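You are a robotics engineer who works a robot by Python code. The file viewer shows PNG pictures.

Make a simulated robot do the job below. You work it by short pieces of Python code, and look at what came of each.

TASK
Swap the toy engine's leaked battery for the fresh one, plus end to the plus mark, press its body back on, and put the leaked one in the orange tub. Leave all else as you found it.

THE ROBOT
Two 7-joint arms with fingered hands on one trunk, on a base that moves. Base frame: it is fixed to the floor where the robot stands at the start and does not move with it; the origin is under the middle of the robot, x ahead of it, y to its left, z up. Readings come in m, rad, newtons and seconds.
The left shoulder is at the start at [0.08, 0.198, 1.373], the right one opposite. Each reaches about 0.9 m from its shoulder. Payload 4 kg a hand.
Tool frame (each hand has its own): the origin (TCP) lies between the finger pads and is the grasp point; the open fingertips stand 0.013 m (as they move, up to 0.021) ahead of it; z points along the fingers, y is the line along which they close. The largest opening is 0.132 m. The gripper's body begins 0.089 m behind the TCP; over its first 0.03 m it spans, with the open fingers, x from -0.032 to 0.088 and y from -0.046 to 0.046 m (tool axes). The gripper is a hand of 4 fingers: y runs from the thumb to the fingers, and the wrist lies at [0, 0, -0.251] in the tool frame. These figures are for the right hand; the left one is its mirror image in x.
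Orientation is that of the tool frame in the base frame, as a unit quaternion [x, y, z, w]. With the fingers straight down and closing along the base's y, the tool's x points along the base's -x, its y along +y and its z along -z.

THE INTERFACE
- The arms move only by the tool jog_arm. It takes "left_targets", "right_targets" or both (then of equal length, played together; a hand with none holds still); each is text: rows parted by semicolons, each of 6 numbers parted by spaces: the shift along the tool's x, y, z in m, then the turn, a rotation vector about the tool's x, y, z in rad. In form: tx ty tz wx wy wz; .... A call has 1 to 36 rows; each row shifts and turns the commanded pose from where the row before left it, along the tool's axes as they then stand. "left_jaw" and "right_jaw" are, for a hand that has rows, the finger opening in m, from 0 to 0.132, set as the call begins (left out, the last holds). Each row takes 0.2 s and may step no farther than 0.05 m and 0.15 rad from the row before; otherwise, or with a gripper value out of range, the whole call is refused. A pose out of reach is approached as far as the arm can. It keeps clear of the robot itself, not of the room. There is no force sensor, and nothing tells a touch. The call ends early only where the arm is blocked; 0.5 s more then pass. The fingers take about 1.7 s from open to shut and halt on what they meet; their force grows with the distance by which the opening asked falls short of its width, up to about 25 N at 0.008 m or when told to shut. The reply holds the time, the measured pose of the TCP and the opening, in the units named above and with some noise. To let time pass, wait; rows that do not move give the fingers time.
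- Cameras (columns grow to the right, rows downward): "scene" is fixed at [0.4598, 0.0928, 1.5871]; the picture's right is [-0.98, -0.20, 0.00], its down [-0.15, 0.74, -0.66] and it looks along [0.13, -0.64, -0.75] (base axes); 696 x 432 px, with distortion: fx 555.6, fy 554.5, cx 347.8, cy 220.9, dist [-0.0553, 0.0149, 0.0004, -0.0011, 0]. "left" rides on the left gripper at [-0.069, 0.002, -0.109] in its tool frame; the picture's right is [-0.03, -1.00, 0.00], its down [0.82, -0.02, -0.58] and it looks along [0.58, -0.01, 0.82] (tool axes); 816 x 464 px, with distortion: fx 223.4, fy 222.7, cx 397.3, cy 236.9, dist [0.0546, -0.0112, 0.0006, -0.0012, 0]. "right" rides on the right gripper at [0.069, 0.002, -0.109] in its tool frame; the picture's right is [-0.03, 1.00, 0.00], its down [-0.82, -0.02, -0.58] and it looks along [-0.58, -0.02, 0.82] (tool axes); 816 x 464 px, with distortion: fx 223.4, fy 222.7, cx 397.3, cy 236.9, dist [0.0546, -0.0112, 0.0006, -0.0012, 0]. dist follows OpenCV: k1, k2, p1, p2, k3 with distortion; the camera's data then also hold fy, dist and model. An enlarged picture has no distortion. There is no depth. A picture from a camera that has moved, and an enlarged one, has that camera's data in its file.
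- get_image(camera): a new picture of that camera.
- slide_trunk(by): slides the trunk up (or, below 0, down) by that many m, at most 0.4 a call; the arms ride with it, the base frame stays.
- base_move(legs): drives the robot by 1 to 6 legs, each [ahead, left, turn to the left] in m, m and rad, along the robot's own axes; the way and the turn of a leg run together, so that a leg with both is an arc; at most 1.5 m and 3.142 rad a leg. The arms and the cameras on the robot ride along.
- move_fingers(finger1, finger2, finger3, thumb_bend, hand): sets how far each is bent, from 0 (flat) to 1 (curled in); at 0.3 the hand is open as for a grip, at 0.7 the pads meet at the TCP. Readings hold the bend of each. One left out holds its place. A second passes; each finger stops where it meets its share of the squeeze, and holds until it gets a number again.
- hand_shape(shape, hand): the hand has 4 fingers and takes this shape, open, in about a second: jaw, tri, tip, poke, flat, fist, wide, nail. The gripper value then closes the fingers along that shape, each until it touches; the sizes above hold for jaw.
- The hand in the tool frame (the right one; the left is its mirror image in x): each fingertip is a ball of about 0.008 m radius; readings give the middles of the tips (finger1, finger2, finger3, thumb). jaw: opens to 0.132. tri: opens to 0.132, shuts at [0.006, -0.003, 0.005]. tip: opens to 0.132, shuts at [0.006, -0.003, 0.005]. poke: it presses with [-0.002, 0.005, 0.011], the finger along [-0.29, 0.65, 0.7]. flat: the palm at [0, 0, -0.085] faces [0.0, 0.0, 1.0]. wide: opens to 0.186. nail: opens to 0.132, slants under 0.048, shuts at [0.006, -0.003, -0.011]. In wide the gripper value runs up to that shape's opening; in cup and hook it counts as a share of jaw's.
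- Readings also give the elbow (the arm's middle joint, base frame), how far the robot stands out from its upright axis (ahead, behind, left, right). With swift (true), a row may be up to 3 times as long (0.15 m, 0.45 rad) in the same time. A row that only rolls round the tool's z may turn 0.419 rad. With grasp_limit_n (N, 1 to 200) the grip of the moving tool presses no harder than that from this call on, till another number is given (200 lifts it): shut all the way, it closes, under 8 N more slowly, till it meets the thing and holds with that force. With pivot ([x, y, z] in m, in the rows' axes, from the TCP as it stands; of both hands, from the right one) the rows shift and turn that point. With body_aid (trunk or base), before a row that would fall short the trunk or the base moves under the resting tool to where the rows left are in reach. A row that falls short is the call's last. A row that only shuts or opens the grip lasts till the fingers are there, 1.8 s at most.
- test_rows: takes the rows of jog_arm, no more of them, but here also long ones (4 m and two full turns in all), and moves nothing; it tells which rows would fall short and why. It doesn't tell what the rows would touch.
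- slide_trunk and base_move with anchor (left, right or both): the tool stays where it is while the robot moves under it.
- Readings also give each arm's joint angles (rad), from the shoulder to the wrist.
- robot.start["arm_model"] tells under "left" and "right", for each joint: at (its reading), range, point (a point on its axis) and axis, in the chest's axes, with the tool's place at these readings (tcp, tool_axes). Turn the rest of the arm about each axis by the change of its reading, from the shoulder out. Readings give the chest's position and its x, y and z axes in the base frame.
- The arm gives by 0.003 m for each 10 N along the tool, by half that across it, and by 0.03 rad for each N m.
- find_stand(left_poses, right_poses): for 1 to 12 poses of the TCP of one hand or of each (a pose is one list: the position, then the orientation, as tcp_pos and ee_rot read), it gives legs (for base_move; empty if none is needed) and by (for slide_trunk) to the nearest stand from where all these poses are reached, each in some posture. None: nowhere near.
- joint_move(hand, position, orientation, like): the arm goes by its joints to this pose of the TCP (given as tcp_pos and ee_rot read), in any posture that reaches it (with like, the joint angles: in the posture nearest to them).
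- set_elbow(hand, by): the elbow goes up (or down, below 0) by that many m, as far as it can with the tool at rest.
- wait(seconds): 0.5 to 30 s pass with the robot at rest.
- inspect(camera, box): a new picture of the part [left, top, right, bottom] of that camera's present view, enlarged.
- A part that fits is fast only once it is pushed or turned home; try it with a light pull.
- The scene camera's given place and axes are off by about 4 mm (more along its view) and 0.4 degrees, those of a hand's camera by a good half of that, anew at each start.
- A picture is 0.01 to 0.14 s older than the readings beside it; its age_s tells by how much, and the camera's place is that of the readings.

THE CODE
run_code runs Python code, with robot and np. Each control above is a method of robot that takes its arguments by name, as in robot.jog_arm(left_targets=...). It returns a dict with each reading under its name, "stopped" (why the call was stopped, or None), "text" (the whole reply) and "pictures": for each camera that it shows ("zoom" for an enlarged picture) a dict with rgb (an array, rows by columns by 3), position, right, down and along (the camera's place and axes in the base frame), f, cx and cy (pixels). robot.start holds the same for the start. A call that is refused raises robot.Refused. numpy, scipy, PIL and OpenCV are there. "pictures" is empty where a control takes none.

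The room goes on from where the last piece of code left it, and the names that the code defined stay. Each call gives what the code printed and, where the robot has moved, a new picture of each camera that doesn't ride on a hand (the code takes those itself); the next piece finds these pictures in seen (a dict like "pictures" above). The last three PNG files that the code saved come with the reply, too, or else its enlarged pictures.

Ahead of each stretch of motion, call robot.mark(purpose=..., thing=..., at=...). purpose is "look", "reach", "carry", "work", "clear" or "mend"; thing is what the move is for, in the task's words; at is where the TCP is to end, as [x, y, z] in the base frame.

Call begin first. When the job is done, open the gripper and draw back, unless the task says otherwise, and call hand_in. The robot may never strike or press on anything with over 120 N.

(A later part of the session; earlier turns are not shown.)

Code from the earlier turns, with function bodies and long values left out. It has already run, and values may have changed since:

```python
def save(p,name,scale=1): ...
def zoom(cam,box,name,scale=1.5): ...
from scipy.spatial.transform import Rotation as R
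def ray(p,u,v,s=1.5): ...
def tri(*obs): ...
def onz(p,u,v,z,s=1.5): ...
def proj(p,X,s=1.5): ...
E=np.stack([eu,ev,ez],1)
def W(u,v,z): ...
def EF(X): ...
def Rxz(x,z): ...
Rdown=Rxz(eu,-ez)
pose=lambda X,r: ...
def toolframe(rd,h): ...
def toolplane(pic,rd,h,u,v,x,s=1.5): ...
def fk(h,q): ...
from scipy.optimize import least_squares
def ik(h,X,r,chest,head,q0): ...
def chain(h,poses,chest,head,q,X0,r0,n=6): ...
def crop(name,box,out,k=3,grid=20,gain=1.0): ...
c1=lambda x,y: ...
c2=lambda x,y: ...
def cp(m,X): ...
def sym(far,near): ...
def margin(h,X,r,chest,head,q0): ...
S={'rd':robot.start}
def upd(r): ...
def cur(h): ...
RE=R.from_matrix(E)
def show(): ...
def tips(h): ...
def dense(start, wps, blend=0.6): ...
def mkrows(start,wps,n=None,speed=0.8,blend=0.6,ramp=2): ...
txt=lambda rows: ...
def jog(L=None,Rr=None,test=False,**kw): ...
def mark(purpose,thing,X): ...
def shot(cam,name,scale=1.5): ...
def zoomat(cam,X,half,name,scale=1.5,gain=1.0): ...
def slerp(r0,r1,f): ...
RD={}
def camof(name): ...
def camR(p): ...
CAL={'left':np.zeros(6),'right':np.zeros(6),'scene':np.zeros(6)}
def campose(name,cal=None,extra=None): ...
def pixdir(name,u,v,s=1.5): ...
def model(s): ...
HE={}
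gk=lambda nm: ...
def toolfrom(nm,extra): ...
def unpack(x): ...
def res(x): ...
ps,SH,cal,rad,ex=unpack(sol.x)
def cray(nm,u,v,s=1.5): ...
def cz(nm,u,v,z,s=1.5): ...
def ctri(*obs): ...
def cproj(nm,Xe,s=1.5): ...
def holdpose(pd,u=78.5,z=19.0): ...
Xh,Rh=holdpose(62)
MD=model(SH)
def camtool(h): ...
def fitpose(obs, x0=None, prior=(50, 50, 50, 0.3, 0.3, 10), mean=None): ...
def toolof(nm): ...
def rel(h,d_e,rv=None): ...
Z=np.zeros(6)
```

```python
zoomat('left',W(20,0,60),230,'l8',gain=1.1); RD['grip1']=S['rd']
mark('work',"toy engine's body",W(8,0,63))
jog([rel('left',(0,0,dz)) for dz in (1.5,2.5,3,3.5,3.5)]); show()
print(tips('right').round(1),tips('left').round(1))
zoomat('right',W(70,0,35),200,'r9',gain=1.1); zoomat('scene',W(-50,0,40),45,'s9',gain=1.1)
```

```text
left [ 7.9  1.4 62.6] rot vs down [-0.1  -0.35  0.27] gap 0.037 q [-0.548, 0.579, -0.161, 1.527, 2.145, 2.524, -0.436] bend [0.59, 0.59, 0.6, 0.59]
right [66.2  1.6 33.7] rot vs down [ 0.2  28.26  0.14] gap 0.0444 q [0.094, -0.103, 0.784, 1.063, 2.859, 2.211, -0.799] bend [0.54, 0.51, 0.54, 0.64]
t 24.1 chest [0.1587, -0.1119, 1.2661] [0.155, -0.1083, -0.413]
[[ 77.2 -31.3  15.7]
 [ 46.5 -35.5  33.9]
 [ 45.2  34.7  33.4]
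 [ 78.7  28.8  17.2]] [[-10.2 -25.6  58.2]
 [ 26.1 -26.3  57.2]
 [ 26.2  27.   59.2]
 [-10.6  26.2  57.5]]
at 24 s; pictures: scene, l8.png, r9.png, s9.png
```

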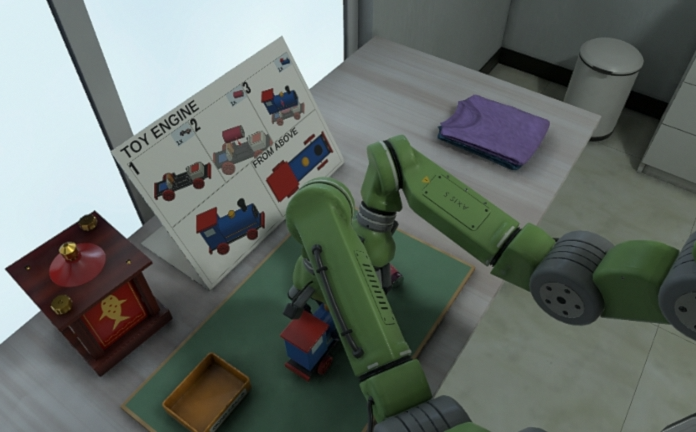

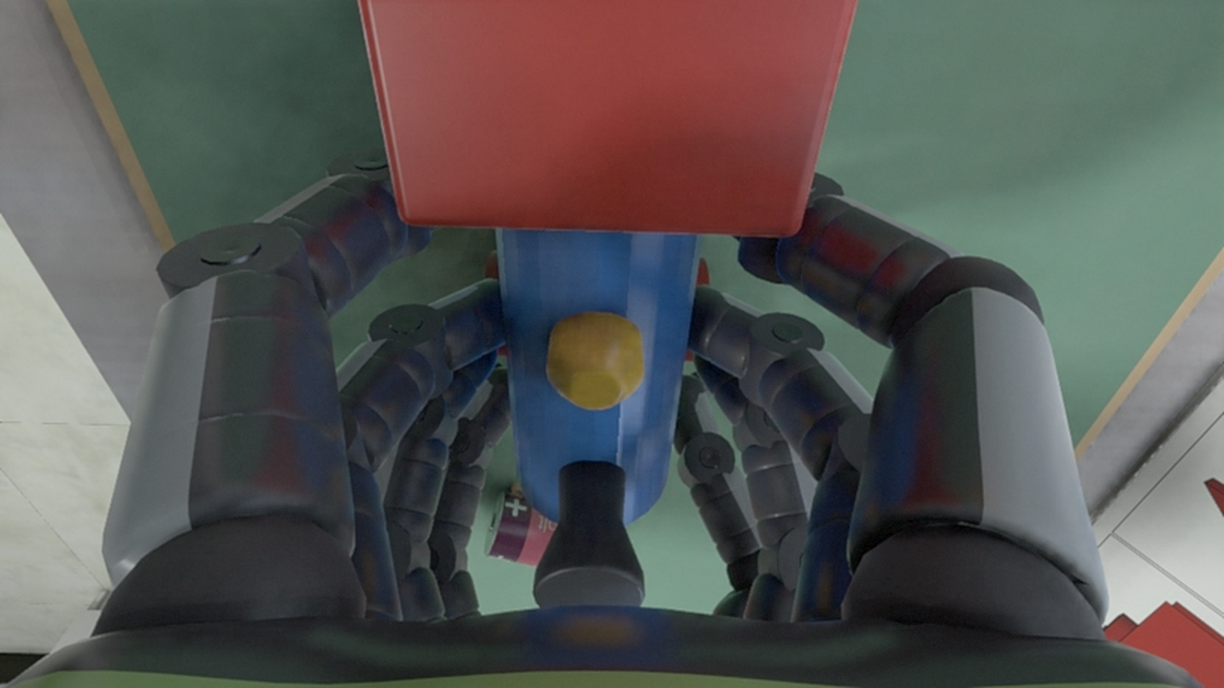

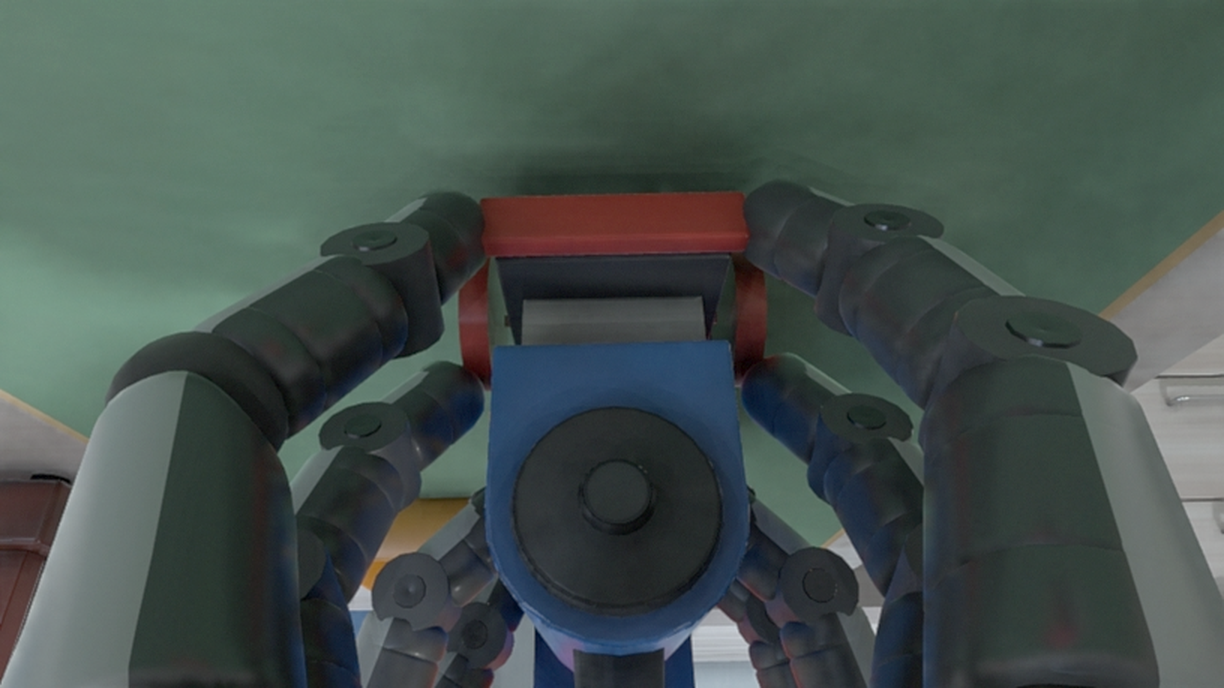

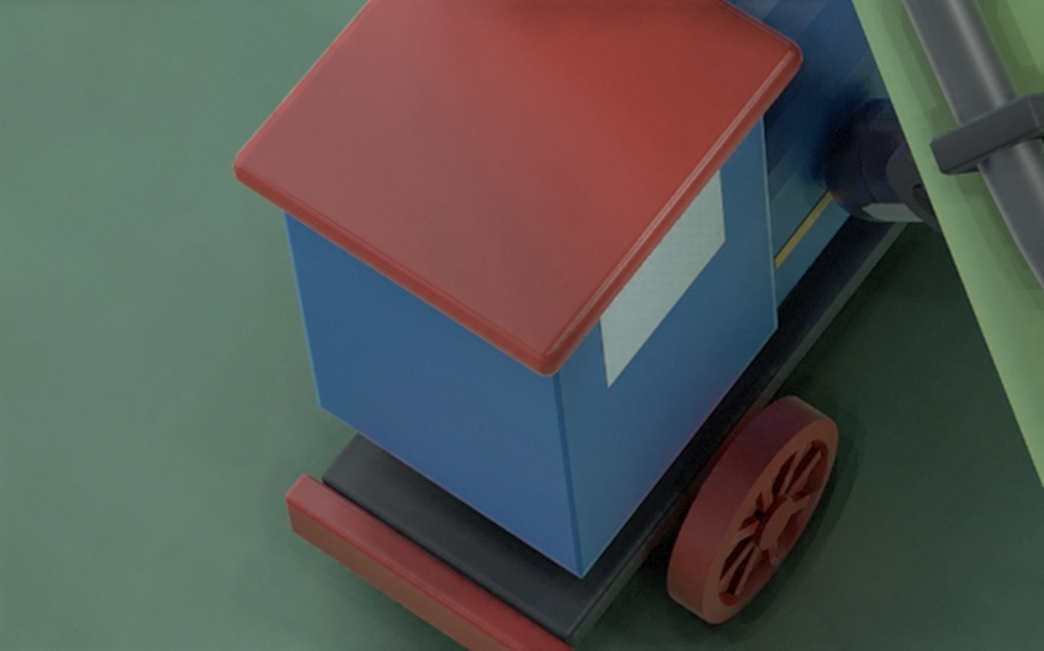

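```python
CMD={}
rl=R.from_rotvec(E@np.radians([-0.15,-0.33,0.2]))*Rdown
CMD['left']=(W(7.7,0.4,63.1),rl)
def go(h,wps,n=None,speed=0.8,blend=0.6,ramp=2,tail=0,check=True,**kw):
    wps=[(W(*w[0]),CMD[h][1] if len(w)<2 or w[1] is None else w[1]) for w in wps]
    rows=mkrows(CMD[h],wps,n=n,speed=speed,blend=blend,ramp=ramp)
    if tail: rows=np.r_[rows,np.zeros((tail,6))]
    a_=(rows,None) if h=='left' else (None,rows)
    if check:
        t=robot.test_rows(**{h+'_targets':txt(rows)})['text']
        if 'every row' not in t: print('NOT MOVED',t); return None
    r=jog(*a_,**kw)
    CMD[h]=cur(h) if r['stopped'] else wps[-1]
    return r
mark('carry',"toy engine's body",W(-152,-60,23.6))
r=go('left',[((7.7,0.4,90),),((-55,-4,90),),((-152,-60,74),),((-152,-60,32),),((-152,-60,23.6),)],n=16,blend=0.25,ramp=4); show()
zoomat('right',W(0,0,40),110,'r10',gain=1.1); zoomat('scene',W(-60,-20,30),90,'s10',gain=1.1); zoomat('left',W(0,0,35),110,'l10',gain=1.1)
```

```text
left [-152.7  -58.3   23.6] rot vs down [ 0.03 -0.16  0.17] gap 0.037 q [-0.267, -0.049, 0.321, 1.669, 2.147, 2.517, -0.712] bend [0.59, 0.59, 0.6, 0.59]
right [65.2  1.5 36. ] rot vs down [ 0.2  28.23  0.08] gap 0.0444 q [0.094, -0.08, 0.728, 1.098, 2.857, 2.217, -0.801] bend [0.54, 0.51, 0.54, 0.64]
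t 28.0 chest [0.1585, -0.1117, 1.2675] [0.1551, -0.1083, -0.413]
at 28 s; pictures: scene, r10.png, s10.png, l10.png
```

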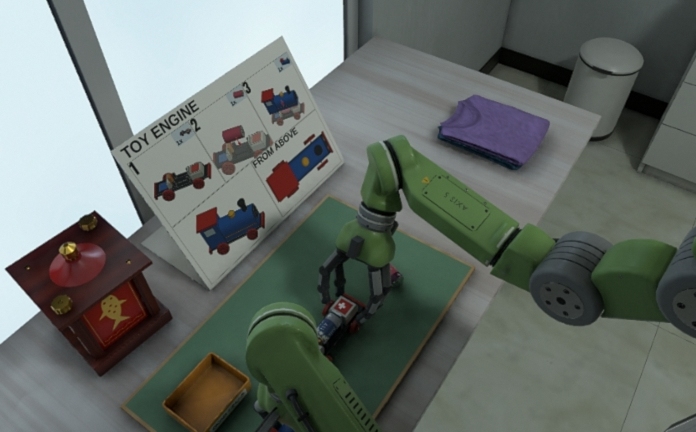

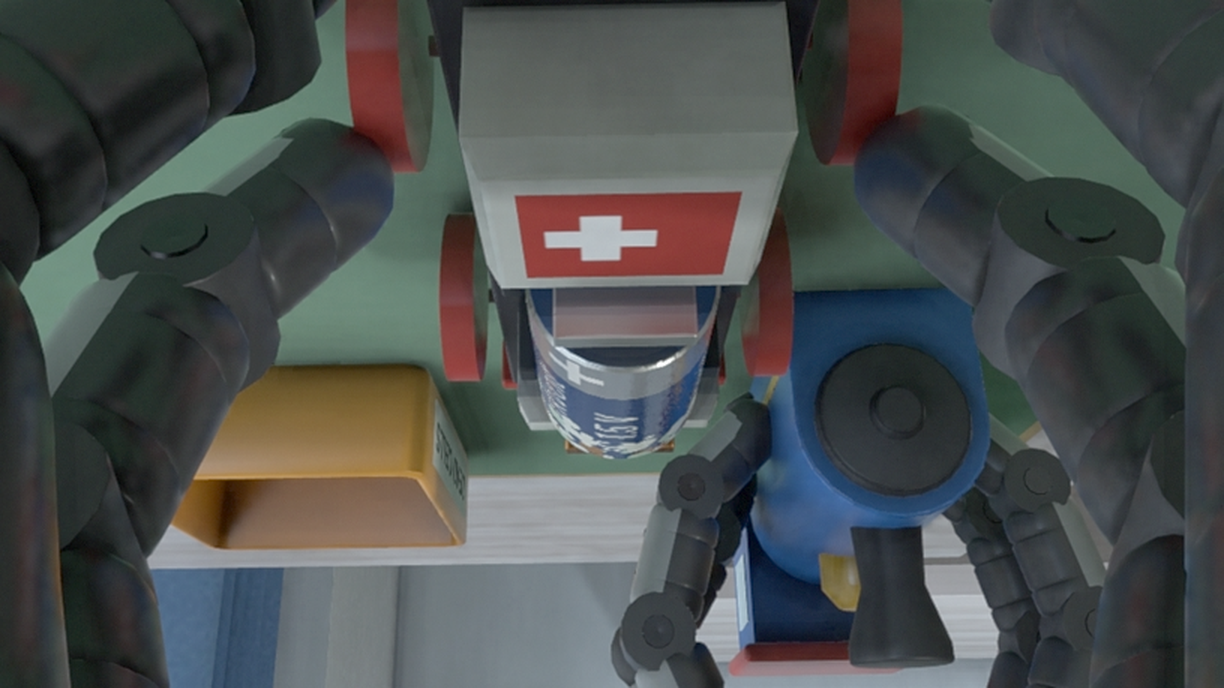

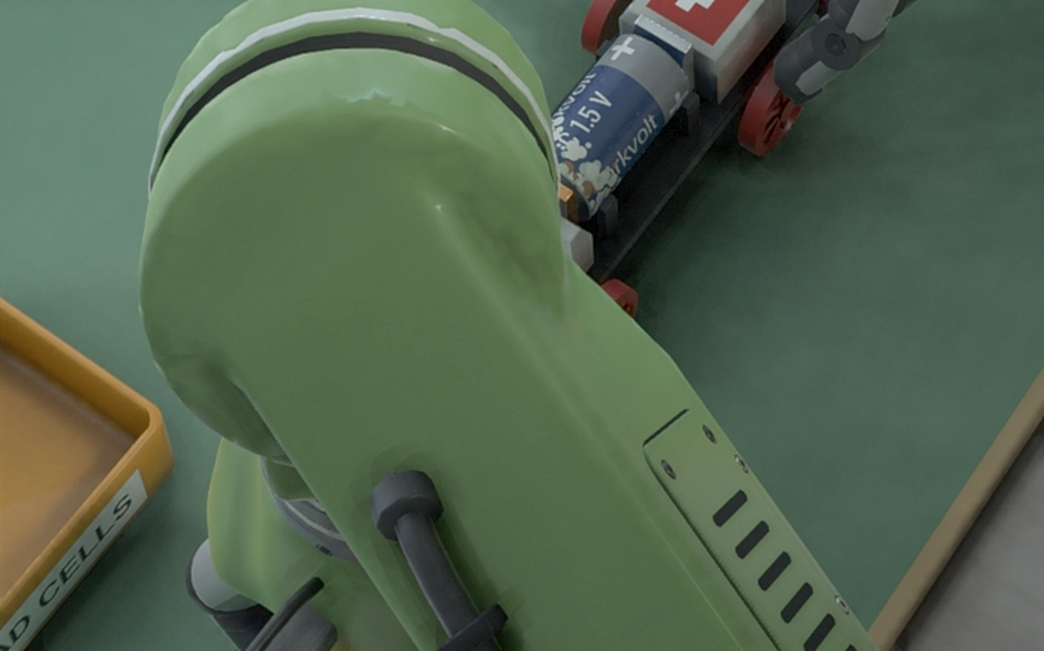

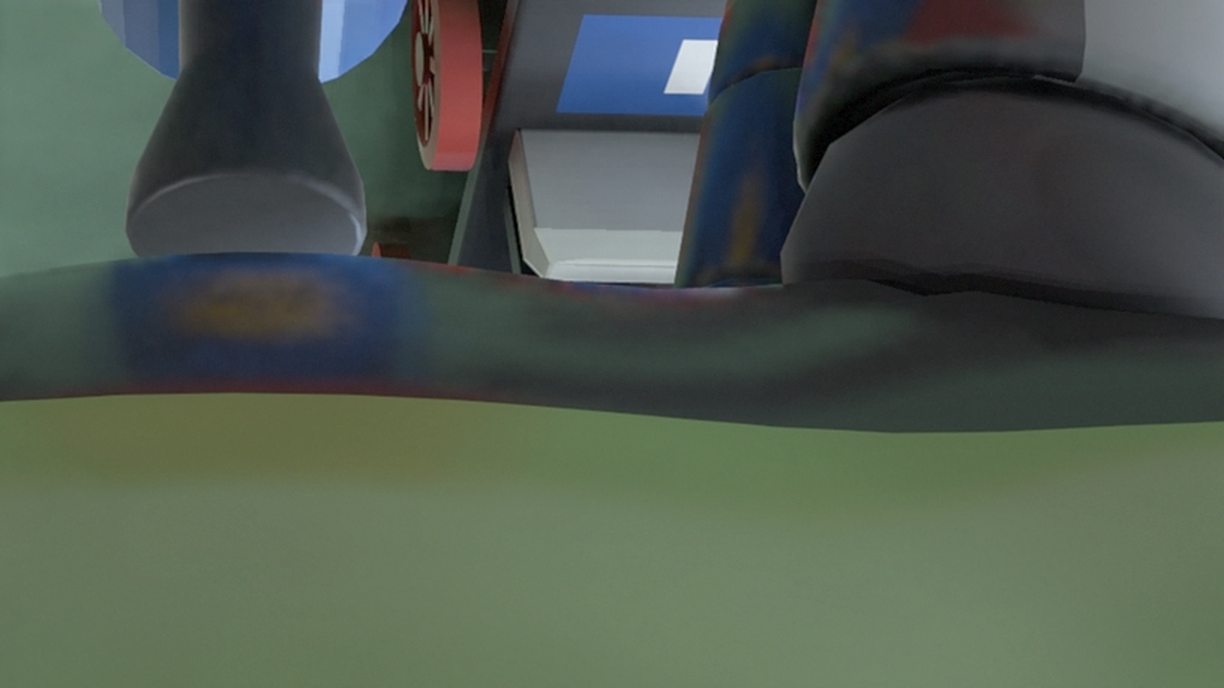

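```python
zoomat('right',W(70,0,35),200,'r11',gain=1.1); print(toolof('r11'),toolof('r9'),toolof('r8')); print(tips('right').round(1))
zoomat('scene',W(30,-5,30),36,'s11',gain=1.1); zoomat('left',W(-130,-60,40),260,'l11',gain=1.1)
RD['bodydown']=S['rd']
```

```text
(array([64.5,  3.2, 34.7]), array([ 0.11, 28.28,  0.07])) (array([67.1,  4.4, 35. ]), array([ 0.13, 28.25,  0.16])) (array([67.1,  4.3, 35. ]), array([ 0.17, 28.16,  0.19]))
[[ 76.1 -31.4  18. ]
 [ 45.4 -35.6  36.2]
 [ 44.4  33.6  36.1]
 [ 77.7  28.7  19.5]]
at 28 s; pictures: r11.png, s11.png, l11.png
```

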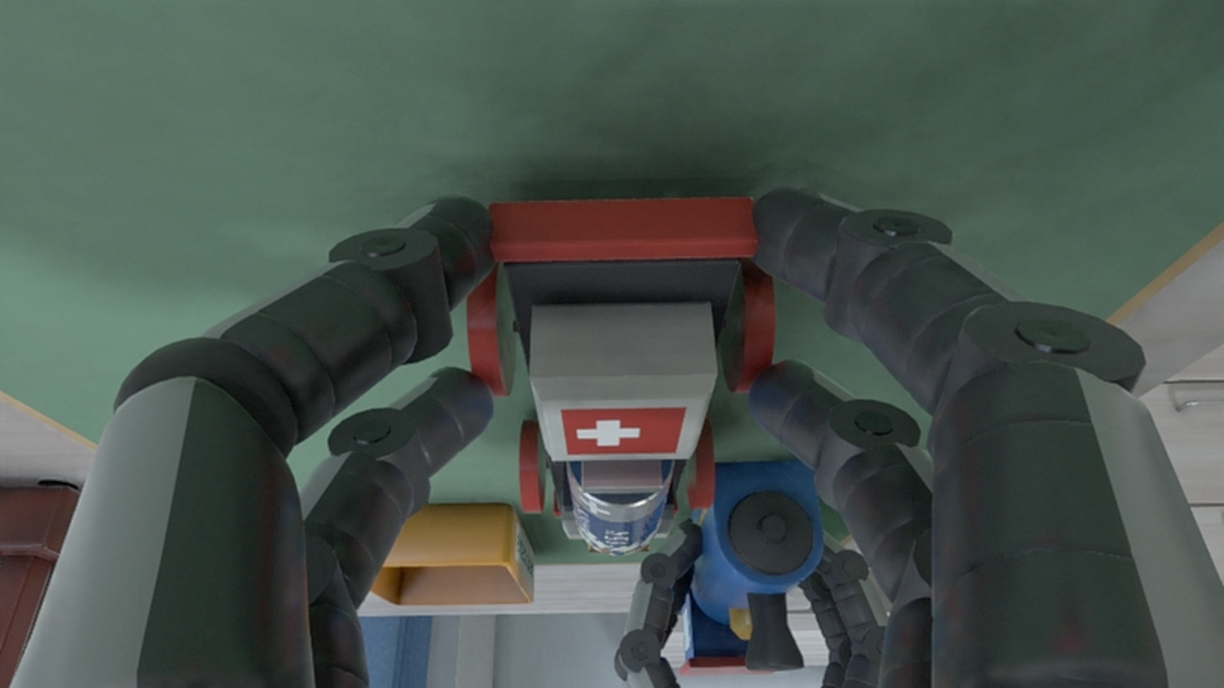

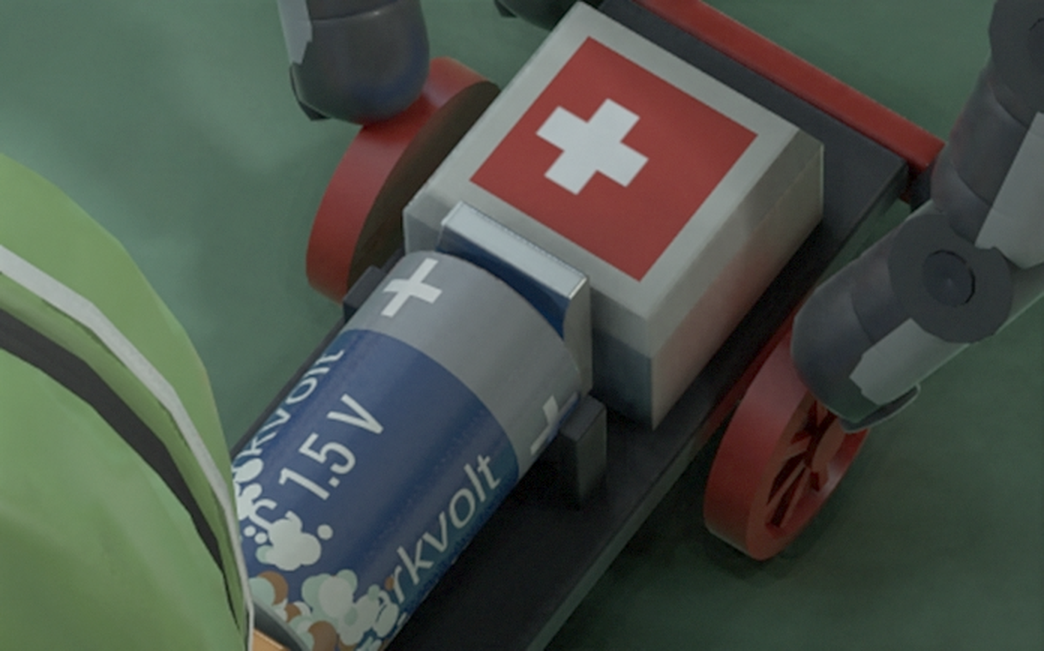

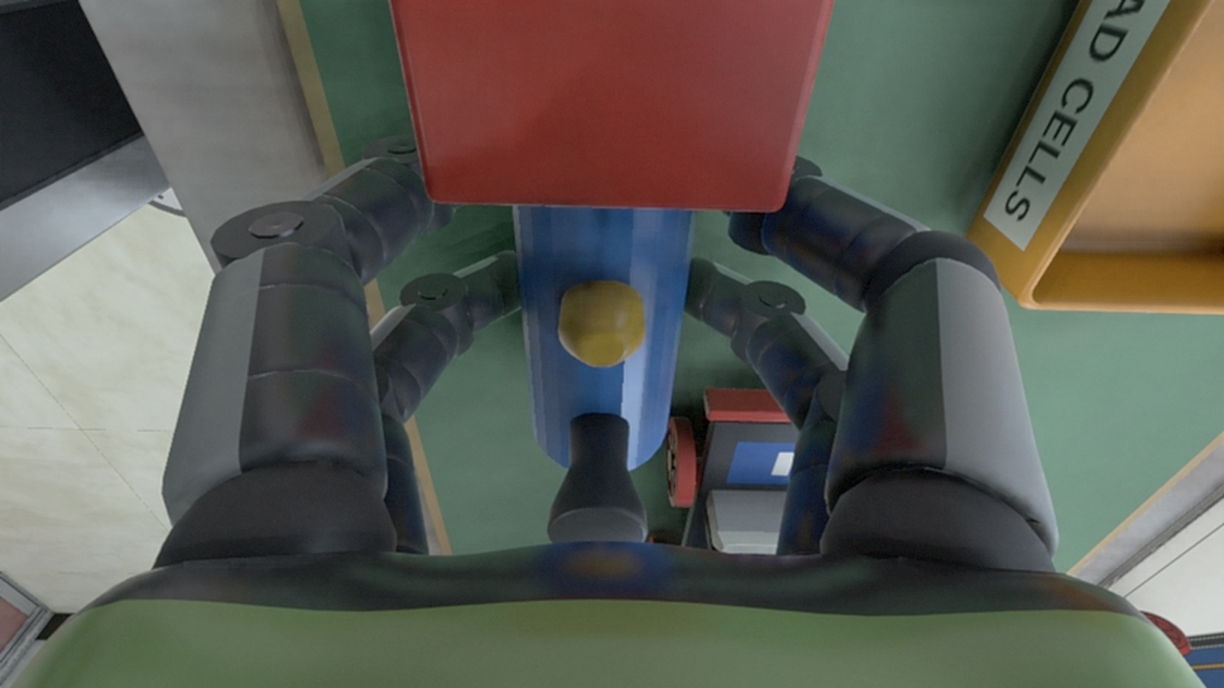

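```python
for k,a1,a2 in [('patch FF',(590,37),(514,196)),('patch FN',(757,134),(742,192)),('patch RN',(641,282),(723,274)),('patch RF',(470,179),(527,277)),('top RN',(642,318),(749,285)),('top RF',(418,193),(500,289)),('shoulder FN',(823,145),(798,131)),('bottom FN',(822,217),(785,2)),('plate FF',(462,203),(554,337)),('plate FN',(587,276),(697,334)),('plate RN',(570,297),(695,343)),('plate RF',(443,224),(555,347))]:
    print(k,*ctri(('s11',)+a1,('r10',)+a2))
for uv in [(591,395),(606,405),(580,442),(562,430)]: print(cz('s11',*uv,40).round(1))
fitpose([('r11','bbF',490,204),('r11','bbN',752,197),('r11','btF',492,252),('r11','btN',757,245)],prior=(50,50,50,.3,.3,.5))
print('rear buffer',cz('l11',705,393,24.3),'wheel',cz('s10',617,300,25))
print('tub',cz('l11',1025,307,33),ctri(('t0',797,268),('l11',1027,306),('r10',424,478)),ctri(('t0',535,90),('r5b',20,358)),ctri(('t0',192,455),('r5b',142,520)))
```

```text
patch FF [58.9 11.7 43.6] [0.5 0.5]
patch FN [ 58.8 -11.7  43.6] [0.6 0.6]
patch RN [ 35.2 -11.7  43.3] [0.6 0.6]
patch RF [35.4 11.9 43.4] [0.3 0.3]
top RN [ 31.3 -14.9  43.4] [0.3 0.3]
top RF [30.7 15.7 43.1] [0.1 0.1]
shoulder FN [ 64.  -17.2  39.4] [0.8 0.8]
bottom FN [ 64.  -17.3  24. ] [0.8 0.8]
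plate FF [29.6  8.9 48.9] [0.4 0.4]
plate FN [29.6 -8.5 48.9] [0.4 0.4]
plate RN [26.3 -8.4 48.9] [0.4 0.4]
plate RF [26.   8.9 49. ] [0.4 0.4]
[ 21.5 -14.9  40. ]
[ 21.4 -17.1  40. ]
[ 15.8 -17.4  40. ]
[ 16.  -14.8  40. ]
pose [-4.32  0.08 -3.2   0.07 -0.12  0.03] rms mm 0.41
rear buffer [-93.6478 -28.4245  24.3   ] wheel [-37.7881 -30.0343  25.    ]
tub [-137.8108   45.7423   33.    ] (array([-135.9,   49.4,   29.8]), array([1. , 0.2, 0.9])) (array([-136.7,  130.8,   29.4]), array([0.8, 0.8])) (array([-242.3,  130.8,   28.5]), array([0.1, 0.1]))
at 28 s; pictures: none, as the robot has not moved
```

```python
BODYPOSE=CMD['left']
mark('clear',"toy engine's body",W(-152,-60,23.6))
jog([Z],left_jaw=0.066); show()
zoomat('left',W(-130,-60,40),260,'l12',gain=1.1)
```

```text
left [-153.1  -60.7   23.2] rot vs down [ 0.03 -0.16  0.17] gap 0.0647 q [-0.267, -0.049, 0.319, 1.67, 2.15, 2.513, -0.709] bend [0.5, 0.51, 0.51, 0.5]
right [65.1  1.5 36. ] rot vs down [ 0.2  28.23  0.08] gap 0.0444 q [0.094, -0.08, 0.728, 1.098, 2.857, 2.217, -0.801] bend [0.54, 0.51, 0.54, 0.64]
t 29.4 chest [0.1585, -0.1117, 1.2675] [0.155, -0.1083, -0.413]
at 29 s; pictures: scene, l12.png
```

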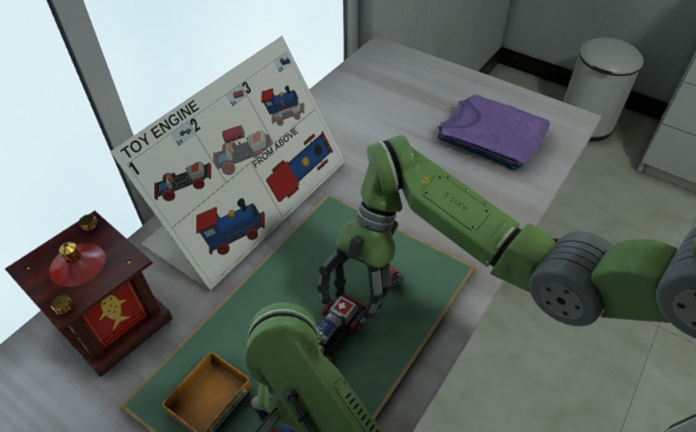

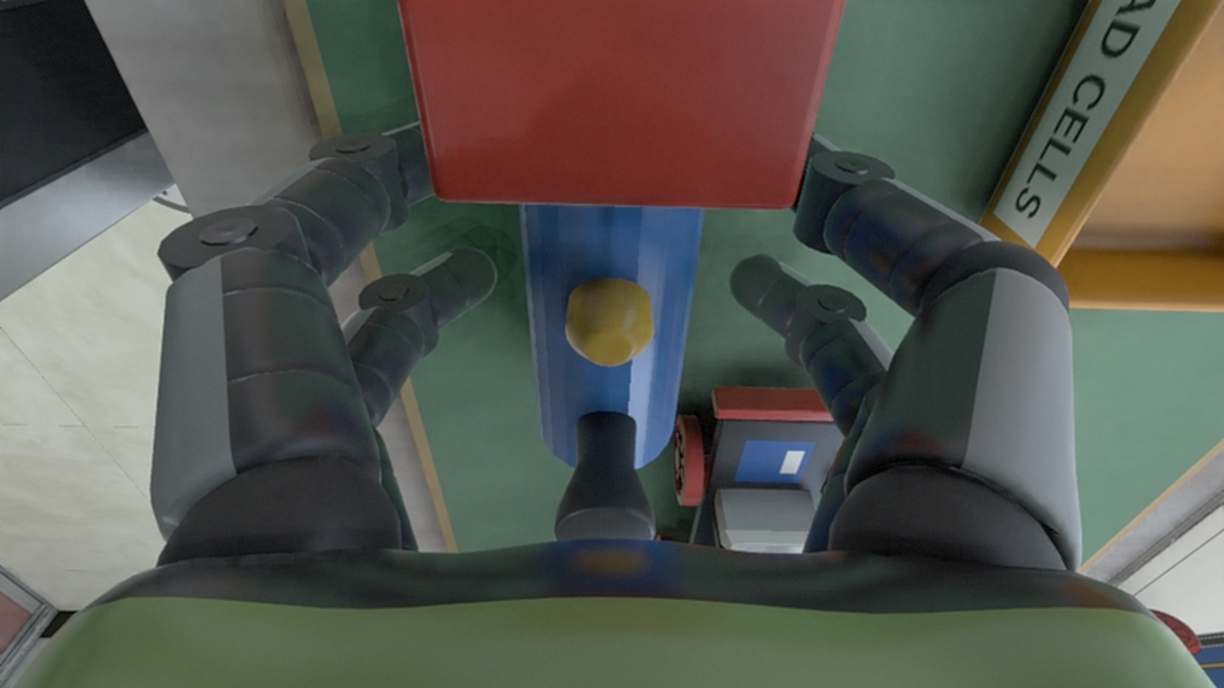

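```python
mark('reach',"leaked battery",W(4,0,80))
r=go('left',[((-152,-60,72),),((-125,-50,96),),((-40,-8,96),),((2,0,80),Rdown)],n=10,blend=0.4)
if r:
    upd(robot.hand_shape(shape='tip',hand='left')); show(); print(S['rd']['left_fingertips'])
    shot('left','l13'); zoomat('left',W(0,0,40),120,'l13z',gain=1.1); zoomat('right',W(0,0,70),200,'r13',gain=1.1)
```

```text
left [ 3.1 -0.6 79.7] rot vs down [ 0.   -0.    0.27] gap 0.1307 q [-0.546, 0.401, 0.222, 1.34, 2.1, 2.571, -0.478] bend [0.31, 0.3, 0.3, 0.31]
right [65.3  1.6 35.9] rot vs down [ 0.1  28.32  0.14] gap 0.0444 q [0.094, -0.08, 0.728, 1.098, 2.857, 2.217, -0.801] bend [0.54, 0.51, 0.54, 0.64]
t 32.9 chest [0.1579, -0.1119, 1.2697] [0.155, -0.1083, -0.413]
[[-0.0172, 0.0731, 0.0057], [0.0181, 0.0727, 0.0059], [0.0177, -0.0734, 0.0051], [-0.019, -0.074, 0.0062]]
at 33 s; pictures: scene, l13.png, l13z.png, r13.png
```

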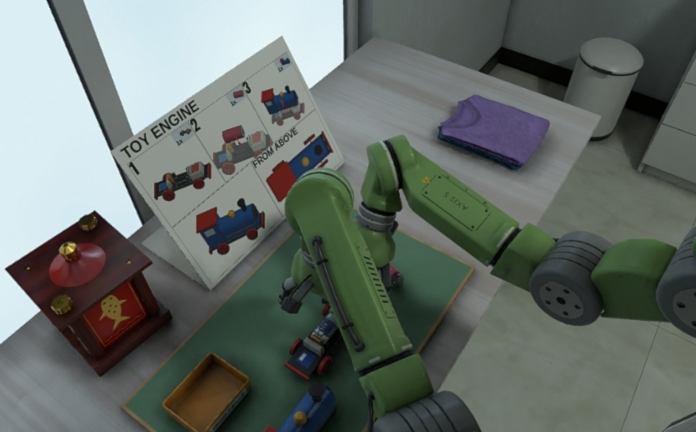

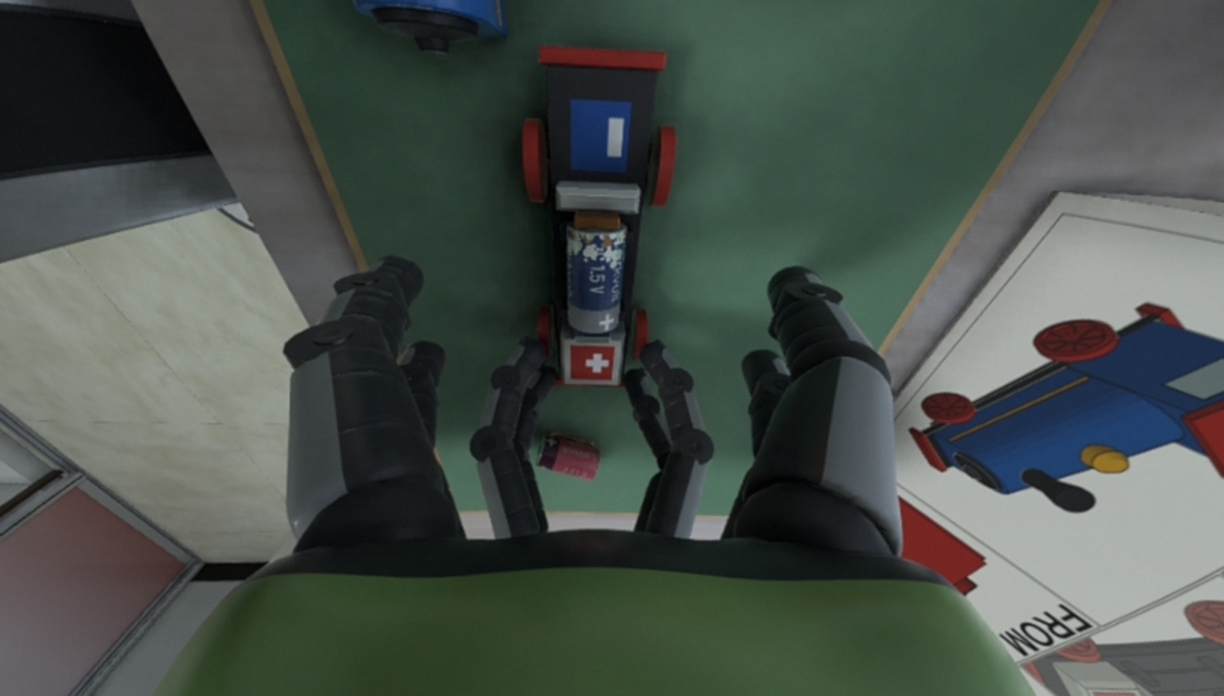

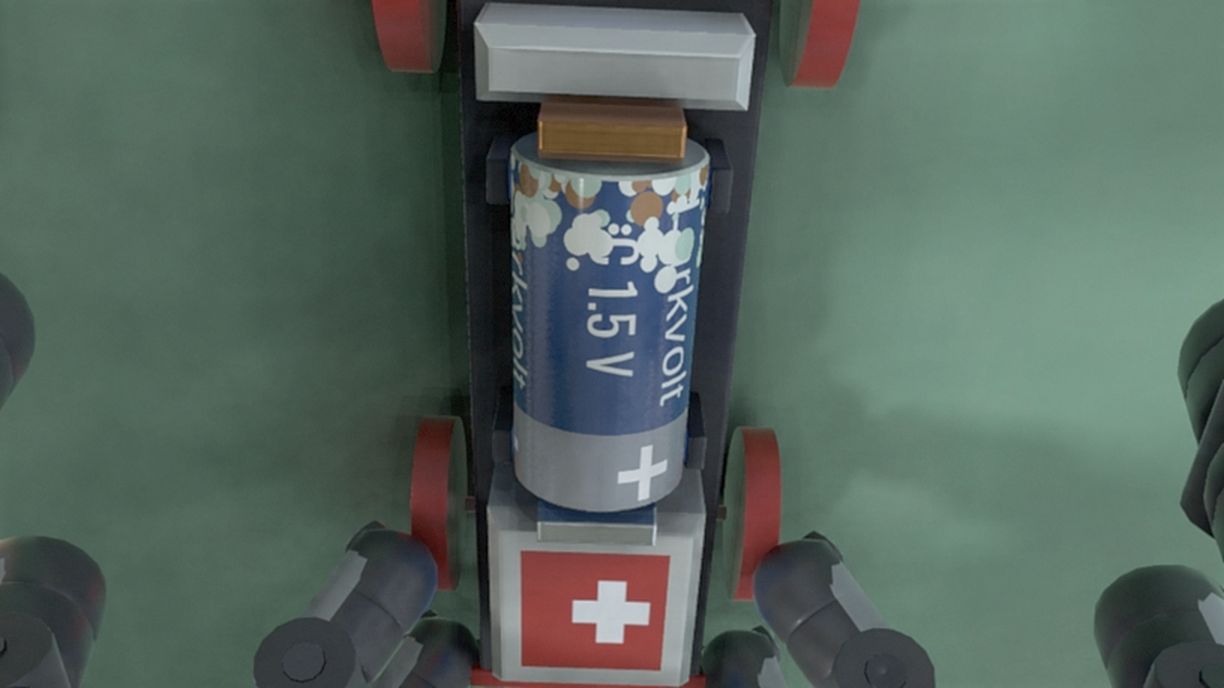

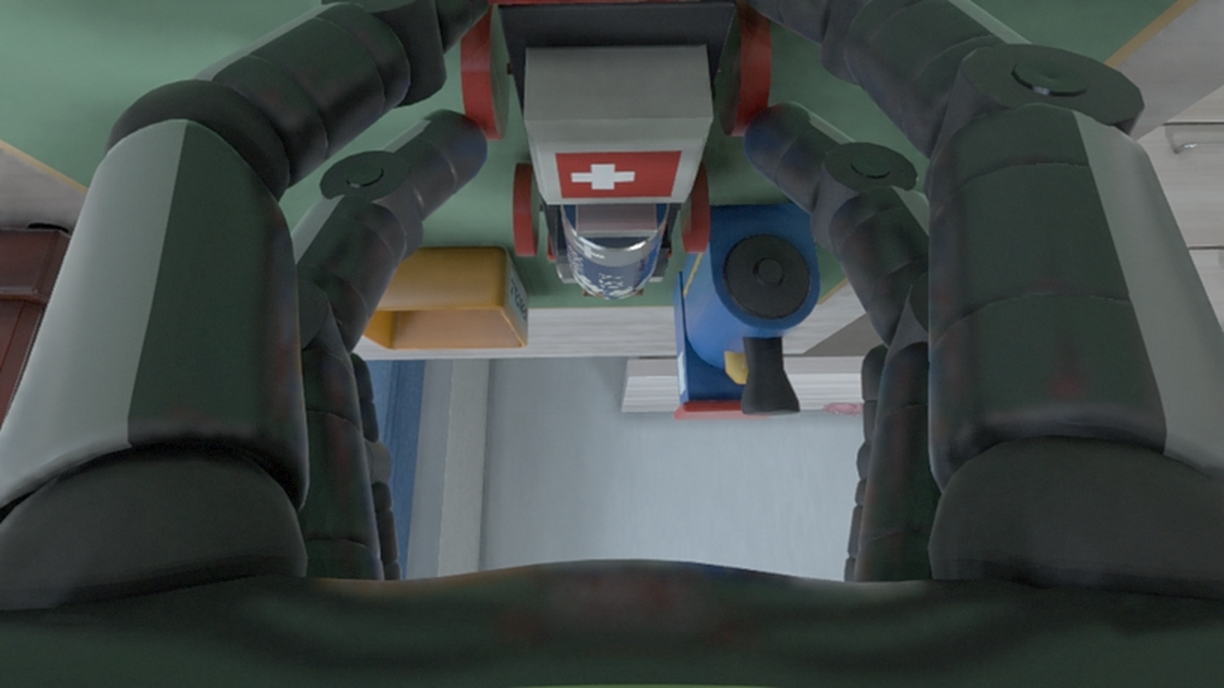

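```python
x,e=ctri(('s11',411,287),('l13z',642,473),('r10',577,374)); print(x,e,'centre z',x[2]-np.sqrt(13.1**2-x[1]**2))
for k,a1,a2,a3 in [('patch FF',(590,37),(514,196),(662,669)),('patch FN',(757,134),(742,192),(522,666)),('patch RN',(641,282),(723,274),(521,551)),('patch RF',(470,179),(527,277),(670,555)),('plate FF',(462,203),(554,337),(656,545)),('plate FN',(587,276),(697,334),(537,541))]:
    print(k,*ctri(('s11',)+a1,('r10',)+a2,('l13z',)+a3))
print('spring top', [cz('l13z',*uv,49.3).round(1) for uv in [(538,121),(687,125),(539,154),(685,158)]])
print('wall top', [cz('l13z',*uv,43.5).round(1) for uv in [(488,47),(739,54),(490,92),(735,98)]])
print('bat top ends',cz('l13z',610,177,51).round(1),cz('l13z',597,513,51).round(1))
print('rear buffer top',cz('l13',540,62,24.3).round(1),cz('l13',665,68,24.3).round(1), toolof('l13z'))
# silhouette of the battery: axis from both flanks
def cylfit(obs,r=13.1,x0=(0,38,0,0)):
    rs=[cray(*o) for o in obs]
    def f(x):
        c=W(0,x[0],x[1]); d=E@np.array([1,np.radians(x[2]),np.radians(x[3])]); out=[]
        for o,dd in rs:
            n=np.cross(d,dd); n/=np.linalg.norm(n); out.append(abs((o-c)@n)*1000-r)
        return np.r_[out,x[2]/3,x[3]/1]
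    s=least_squares(f,x0); return s.x.round(2),s.fun.round(2)
print(cylfit([('l13z',510,180),('l13z',512,380),('l13z',709,180),('l13z',691,380),('s11',300,382),('s11',360,305),('s11',470,548),('s11',540,462),('r10',529,310),('r10',717,310)]))
```

```text
[17.   6.2 49.9] [0.3 0.7 0.6] centre z 38.360069324298344
patch FF [59.  11.5 43.7] [0.3 0.6 0.3]
patch FN [ 58.8 -12.1  43.8] [0.3 0.9 0.7]
patch RN [ 35.3 -12.1  43.5] [0.4 0.9 0.7]
patch RF [35.5 11.6 43.5] [0.2 0.6 0.6]
plate FF [29.8  8.7 49.1] [0.5 0.6 0.5]
plate FN [29.7 -8.9 49.1] [0.2 0.9 0.9]
spring top [array([-30.7,  -9.4,  49.3]), array([-30.8,   8.7,  49.3]), array([-26.9,  -9.3,  49.3]), array([-27. ,   8.7,  49.3])]
wall top [array([-37.8, -15.8,  43.5]), array([-38. ,  14.9,  43.5]), array([-32.6, -15.7,  43.5]), array([-32.9,  14.9,  43.5])]
bat top ends [-24.8  -0.5  51. ] [23.6 -0.8 51. ]
rear buffer top [-78.8 -23.5  24.3] [-78.7  23.6  24.3] (array([ 5. ,  0.2, 81.1]), array([0.1 , 0.11, 0.21]))
(array([-0.21, 37.91,  0.71, -0.03]), array([ 0.21,  0.79,  0.31, -0.31,  0.18,  0.32,  0.12,  0.44,  0.39,
       -0.7 ,  0.24, -0.03]))
at 33 s; pictures: none, as the robot has not moved
```

```python
mark('reach',"leaked battery",W(8.5,-1.5,42.5))
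r=go('left',[((8.5,-1.5,42.5),)],n=7,left_jaw=0.044); show(); print(S['rd']['left_fingertips']); print(tips('left').round(1))
zoomat('left',W(0,0,40),170,'l14',gain=1.1); zoomat('right',W(0,0,50),110,'r14',gain=1.1); print(toolof('l14'))
```

```text
left [ 8.6 -0.7 41.9] rot vs down [ 0.   -0.    0.27] gap 0.0441 q [-0.555, 0.431, 0.117, 1.311, 2.258, 2.361, -0.311] bend [0.6, 0.6, 0.6, 0.55]
right [65.3  1.6 35.9] rot vs down [ 0.1  28.32  0.14] gap 0.0444 q [0.094, -0.08, 0.728, 1.098, 2.857, 2.217, -0.801] bend [0.54, 0.51, 0.54, 0.64]
t 34.7 chest [0.1578, -0.1119, 1.2697] [0.155, -0.1083, -0.413]
[[-0.0179, 0.0245, 0.0045], [0.0187, 0.0247, 0.0049], [0.0175, -0.025, 0.004], [-0.0173, -0.0314, 0.0047]]
[[ -9.2 -25.3  37.4]
 [ 27.4 -25.3  37. ]
 [ 26.   24.4  37.9]
 [ -8.9  30.6  37.2]]
(array([ 8.9, -1.7, 41.7]), array([0.03, 0.2 , 0.29]))
at 35 s; pictures: scene, l14.png, r14.png
```

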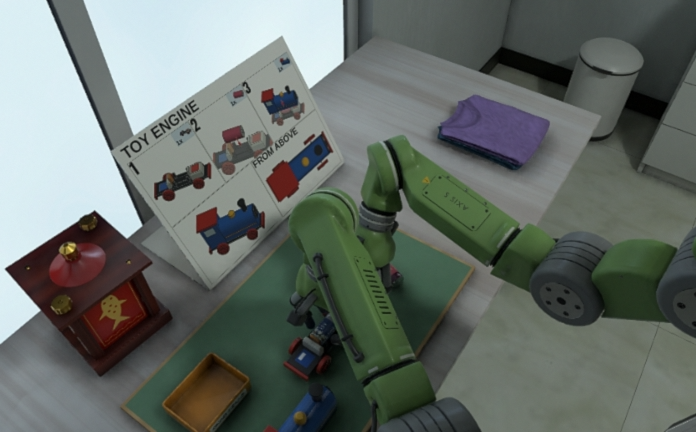

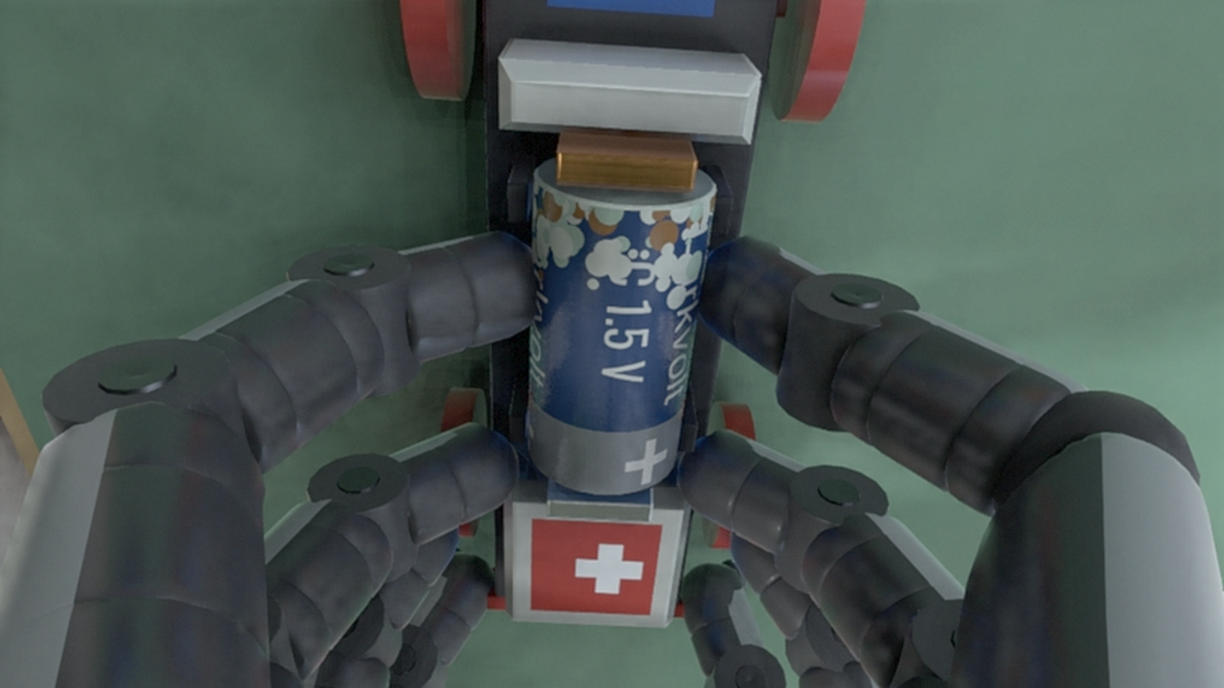

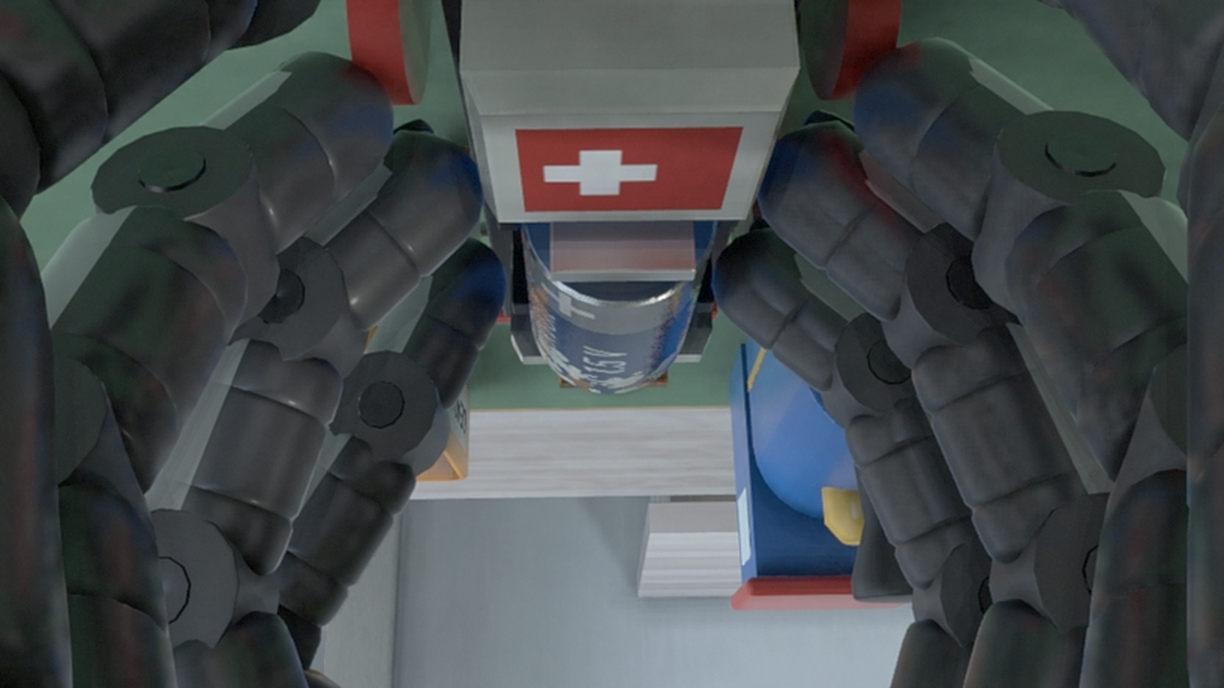

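```python
print(S['rd']['right_fingertips'])
mark('reach',"leaked battery",W(9.5,-1,47.5))
r=go('left',[((9.5,-1.0,47.5),)],n=2,ramp=0)
upd(robot.move_fingers(finger1=0.75,thumb_bend=0.75,hand='left')); show(); print(S['rd']['left_fingertips']); print(tips('left').round(1))
zoomat('left',W(0,0,40),170,'l15',gain=1.1); zoomat('right',W(0,0,50),110,'r15',gain=1.1); print(toolof('l15'))
```

```text
[[0.0181, 0.033, 0.0106], [-0.0176, 0.0371, 0.0091], [-0.0183, -0.0321, 0.0098], [0.0189, -0.0271, 0.0087]]
left [ 9.1  0.8 47.9] rot vs down [0.38 0.16 0.17] gap 0.02 q [-0.557, 0.431, 0.129, 1.314, 2.239, 2.382, -0.328] bend [0.61, 0.57, 0.57, 0.68]
right [65.2  0.5 34. ] rot vs down [-0.09 28.47  0.21] gap 0.0444 q [0.094, -0.08, 0.728, 1.096, 2.855, 2.222, -0.806] bend [0.54, 0.51, 0.55, 0.64]
t 36.9 chest [0.1579, -0.1117, 1.2697] [0.1551, -0.1083, -0.413]
[[-0.0182, 0.0231, 0.0059], [0.0178, 0.0303, 0.0051], [0.018, -0.0298, 0.0065], [-0.0189, -0.012, 0.0056]]
[[ -9.1 -22.3  41.9]
 [ 26.9 -29.4  42.5]
 [ 26.9  30.7  41.5]
 [ -9.9  12.8  42.4]]
(array([11. ,  0.4, 48.1]), array([ 0.39,  0.17, -0.  ]))
at 37 s; pictures: scene, l15.png, r15.png
```

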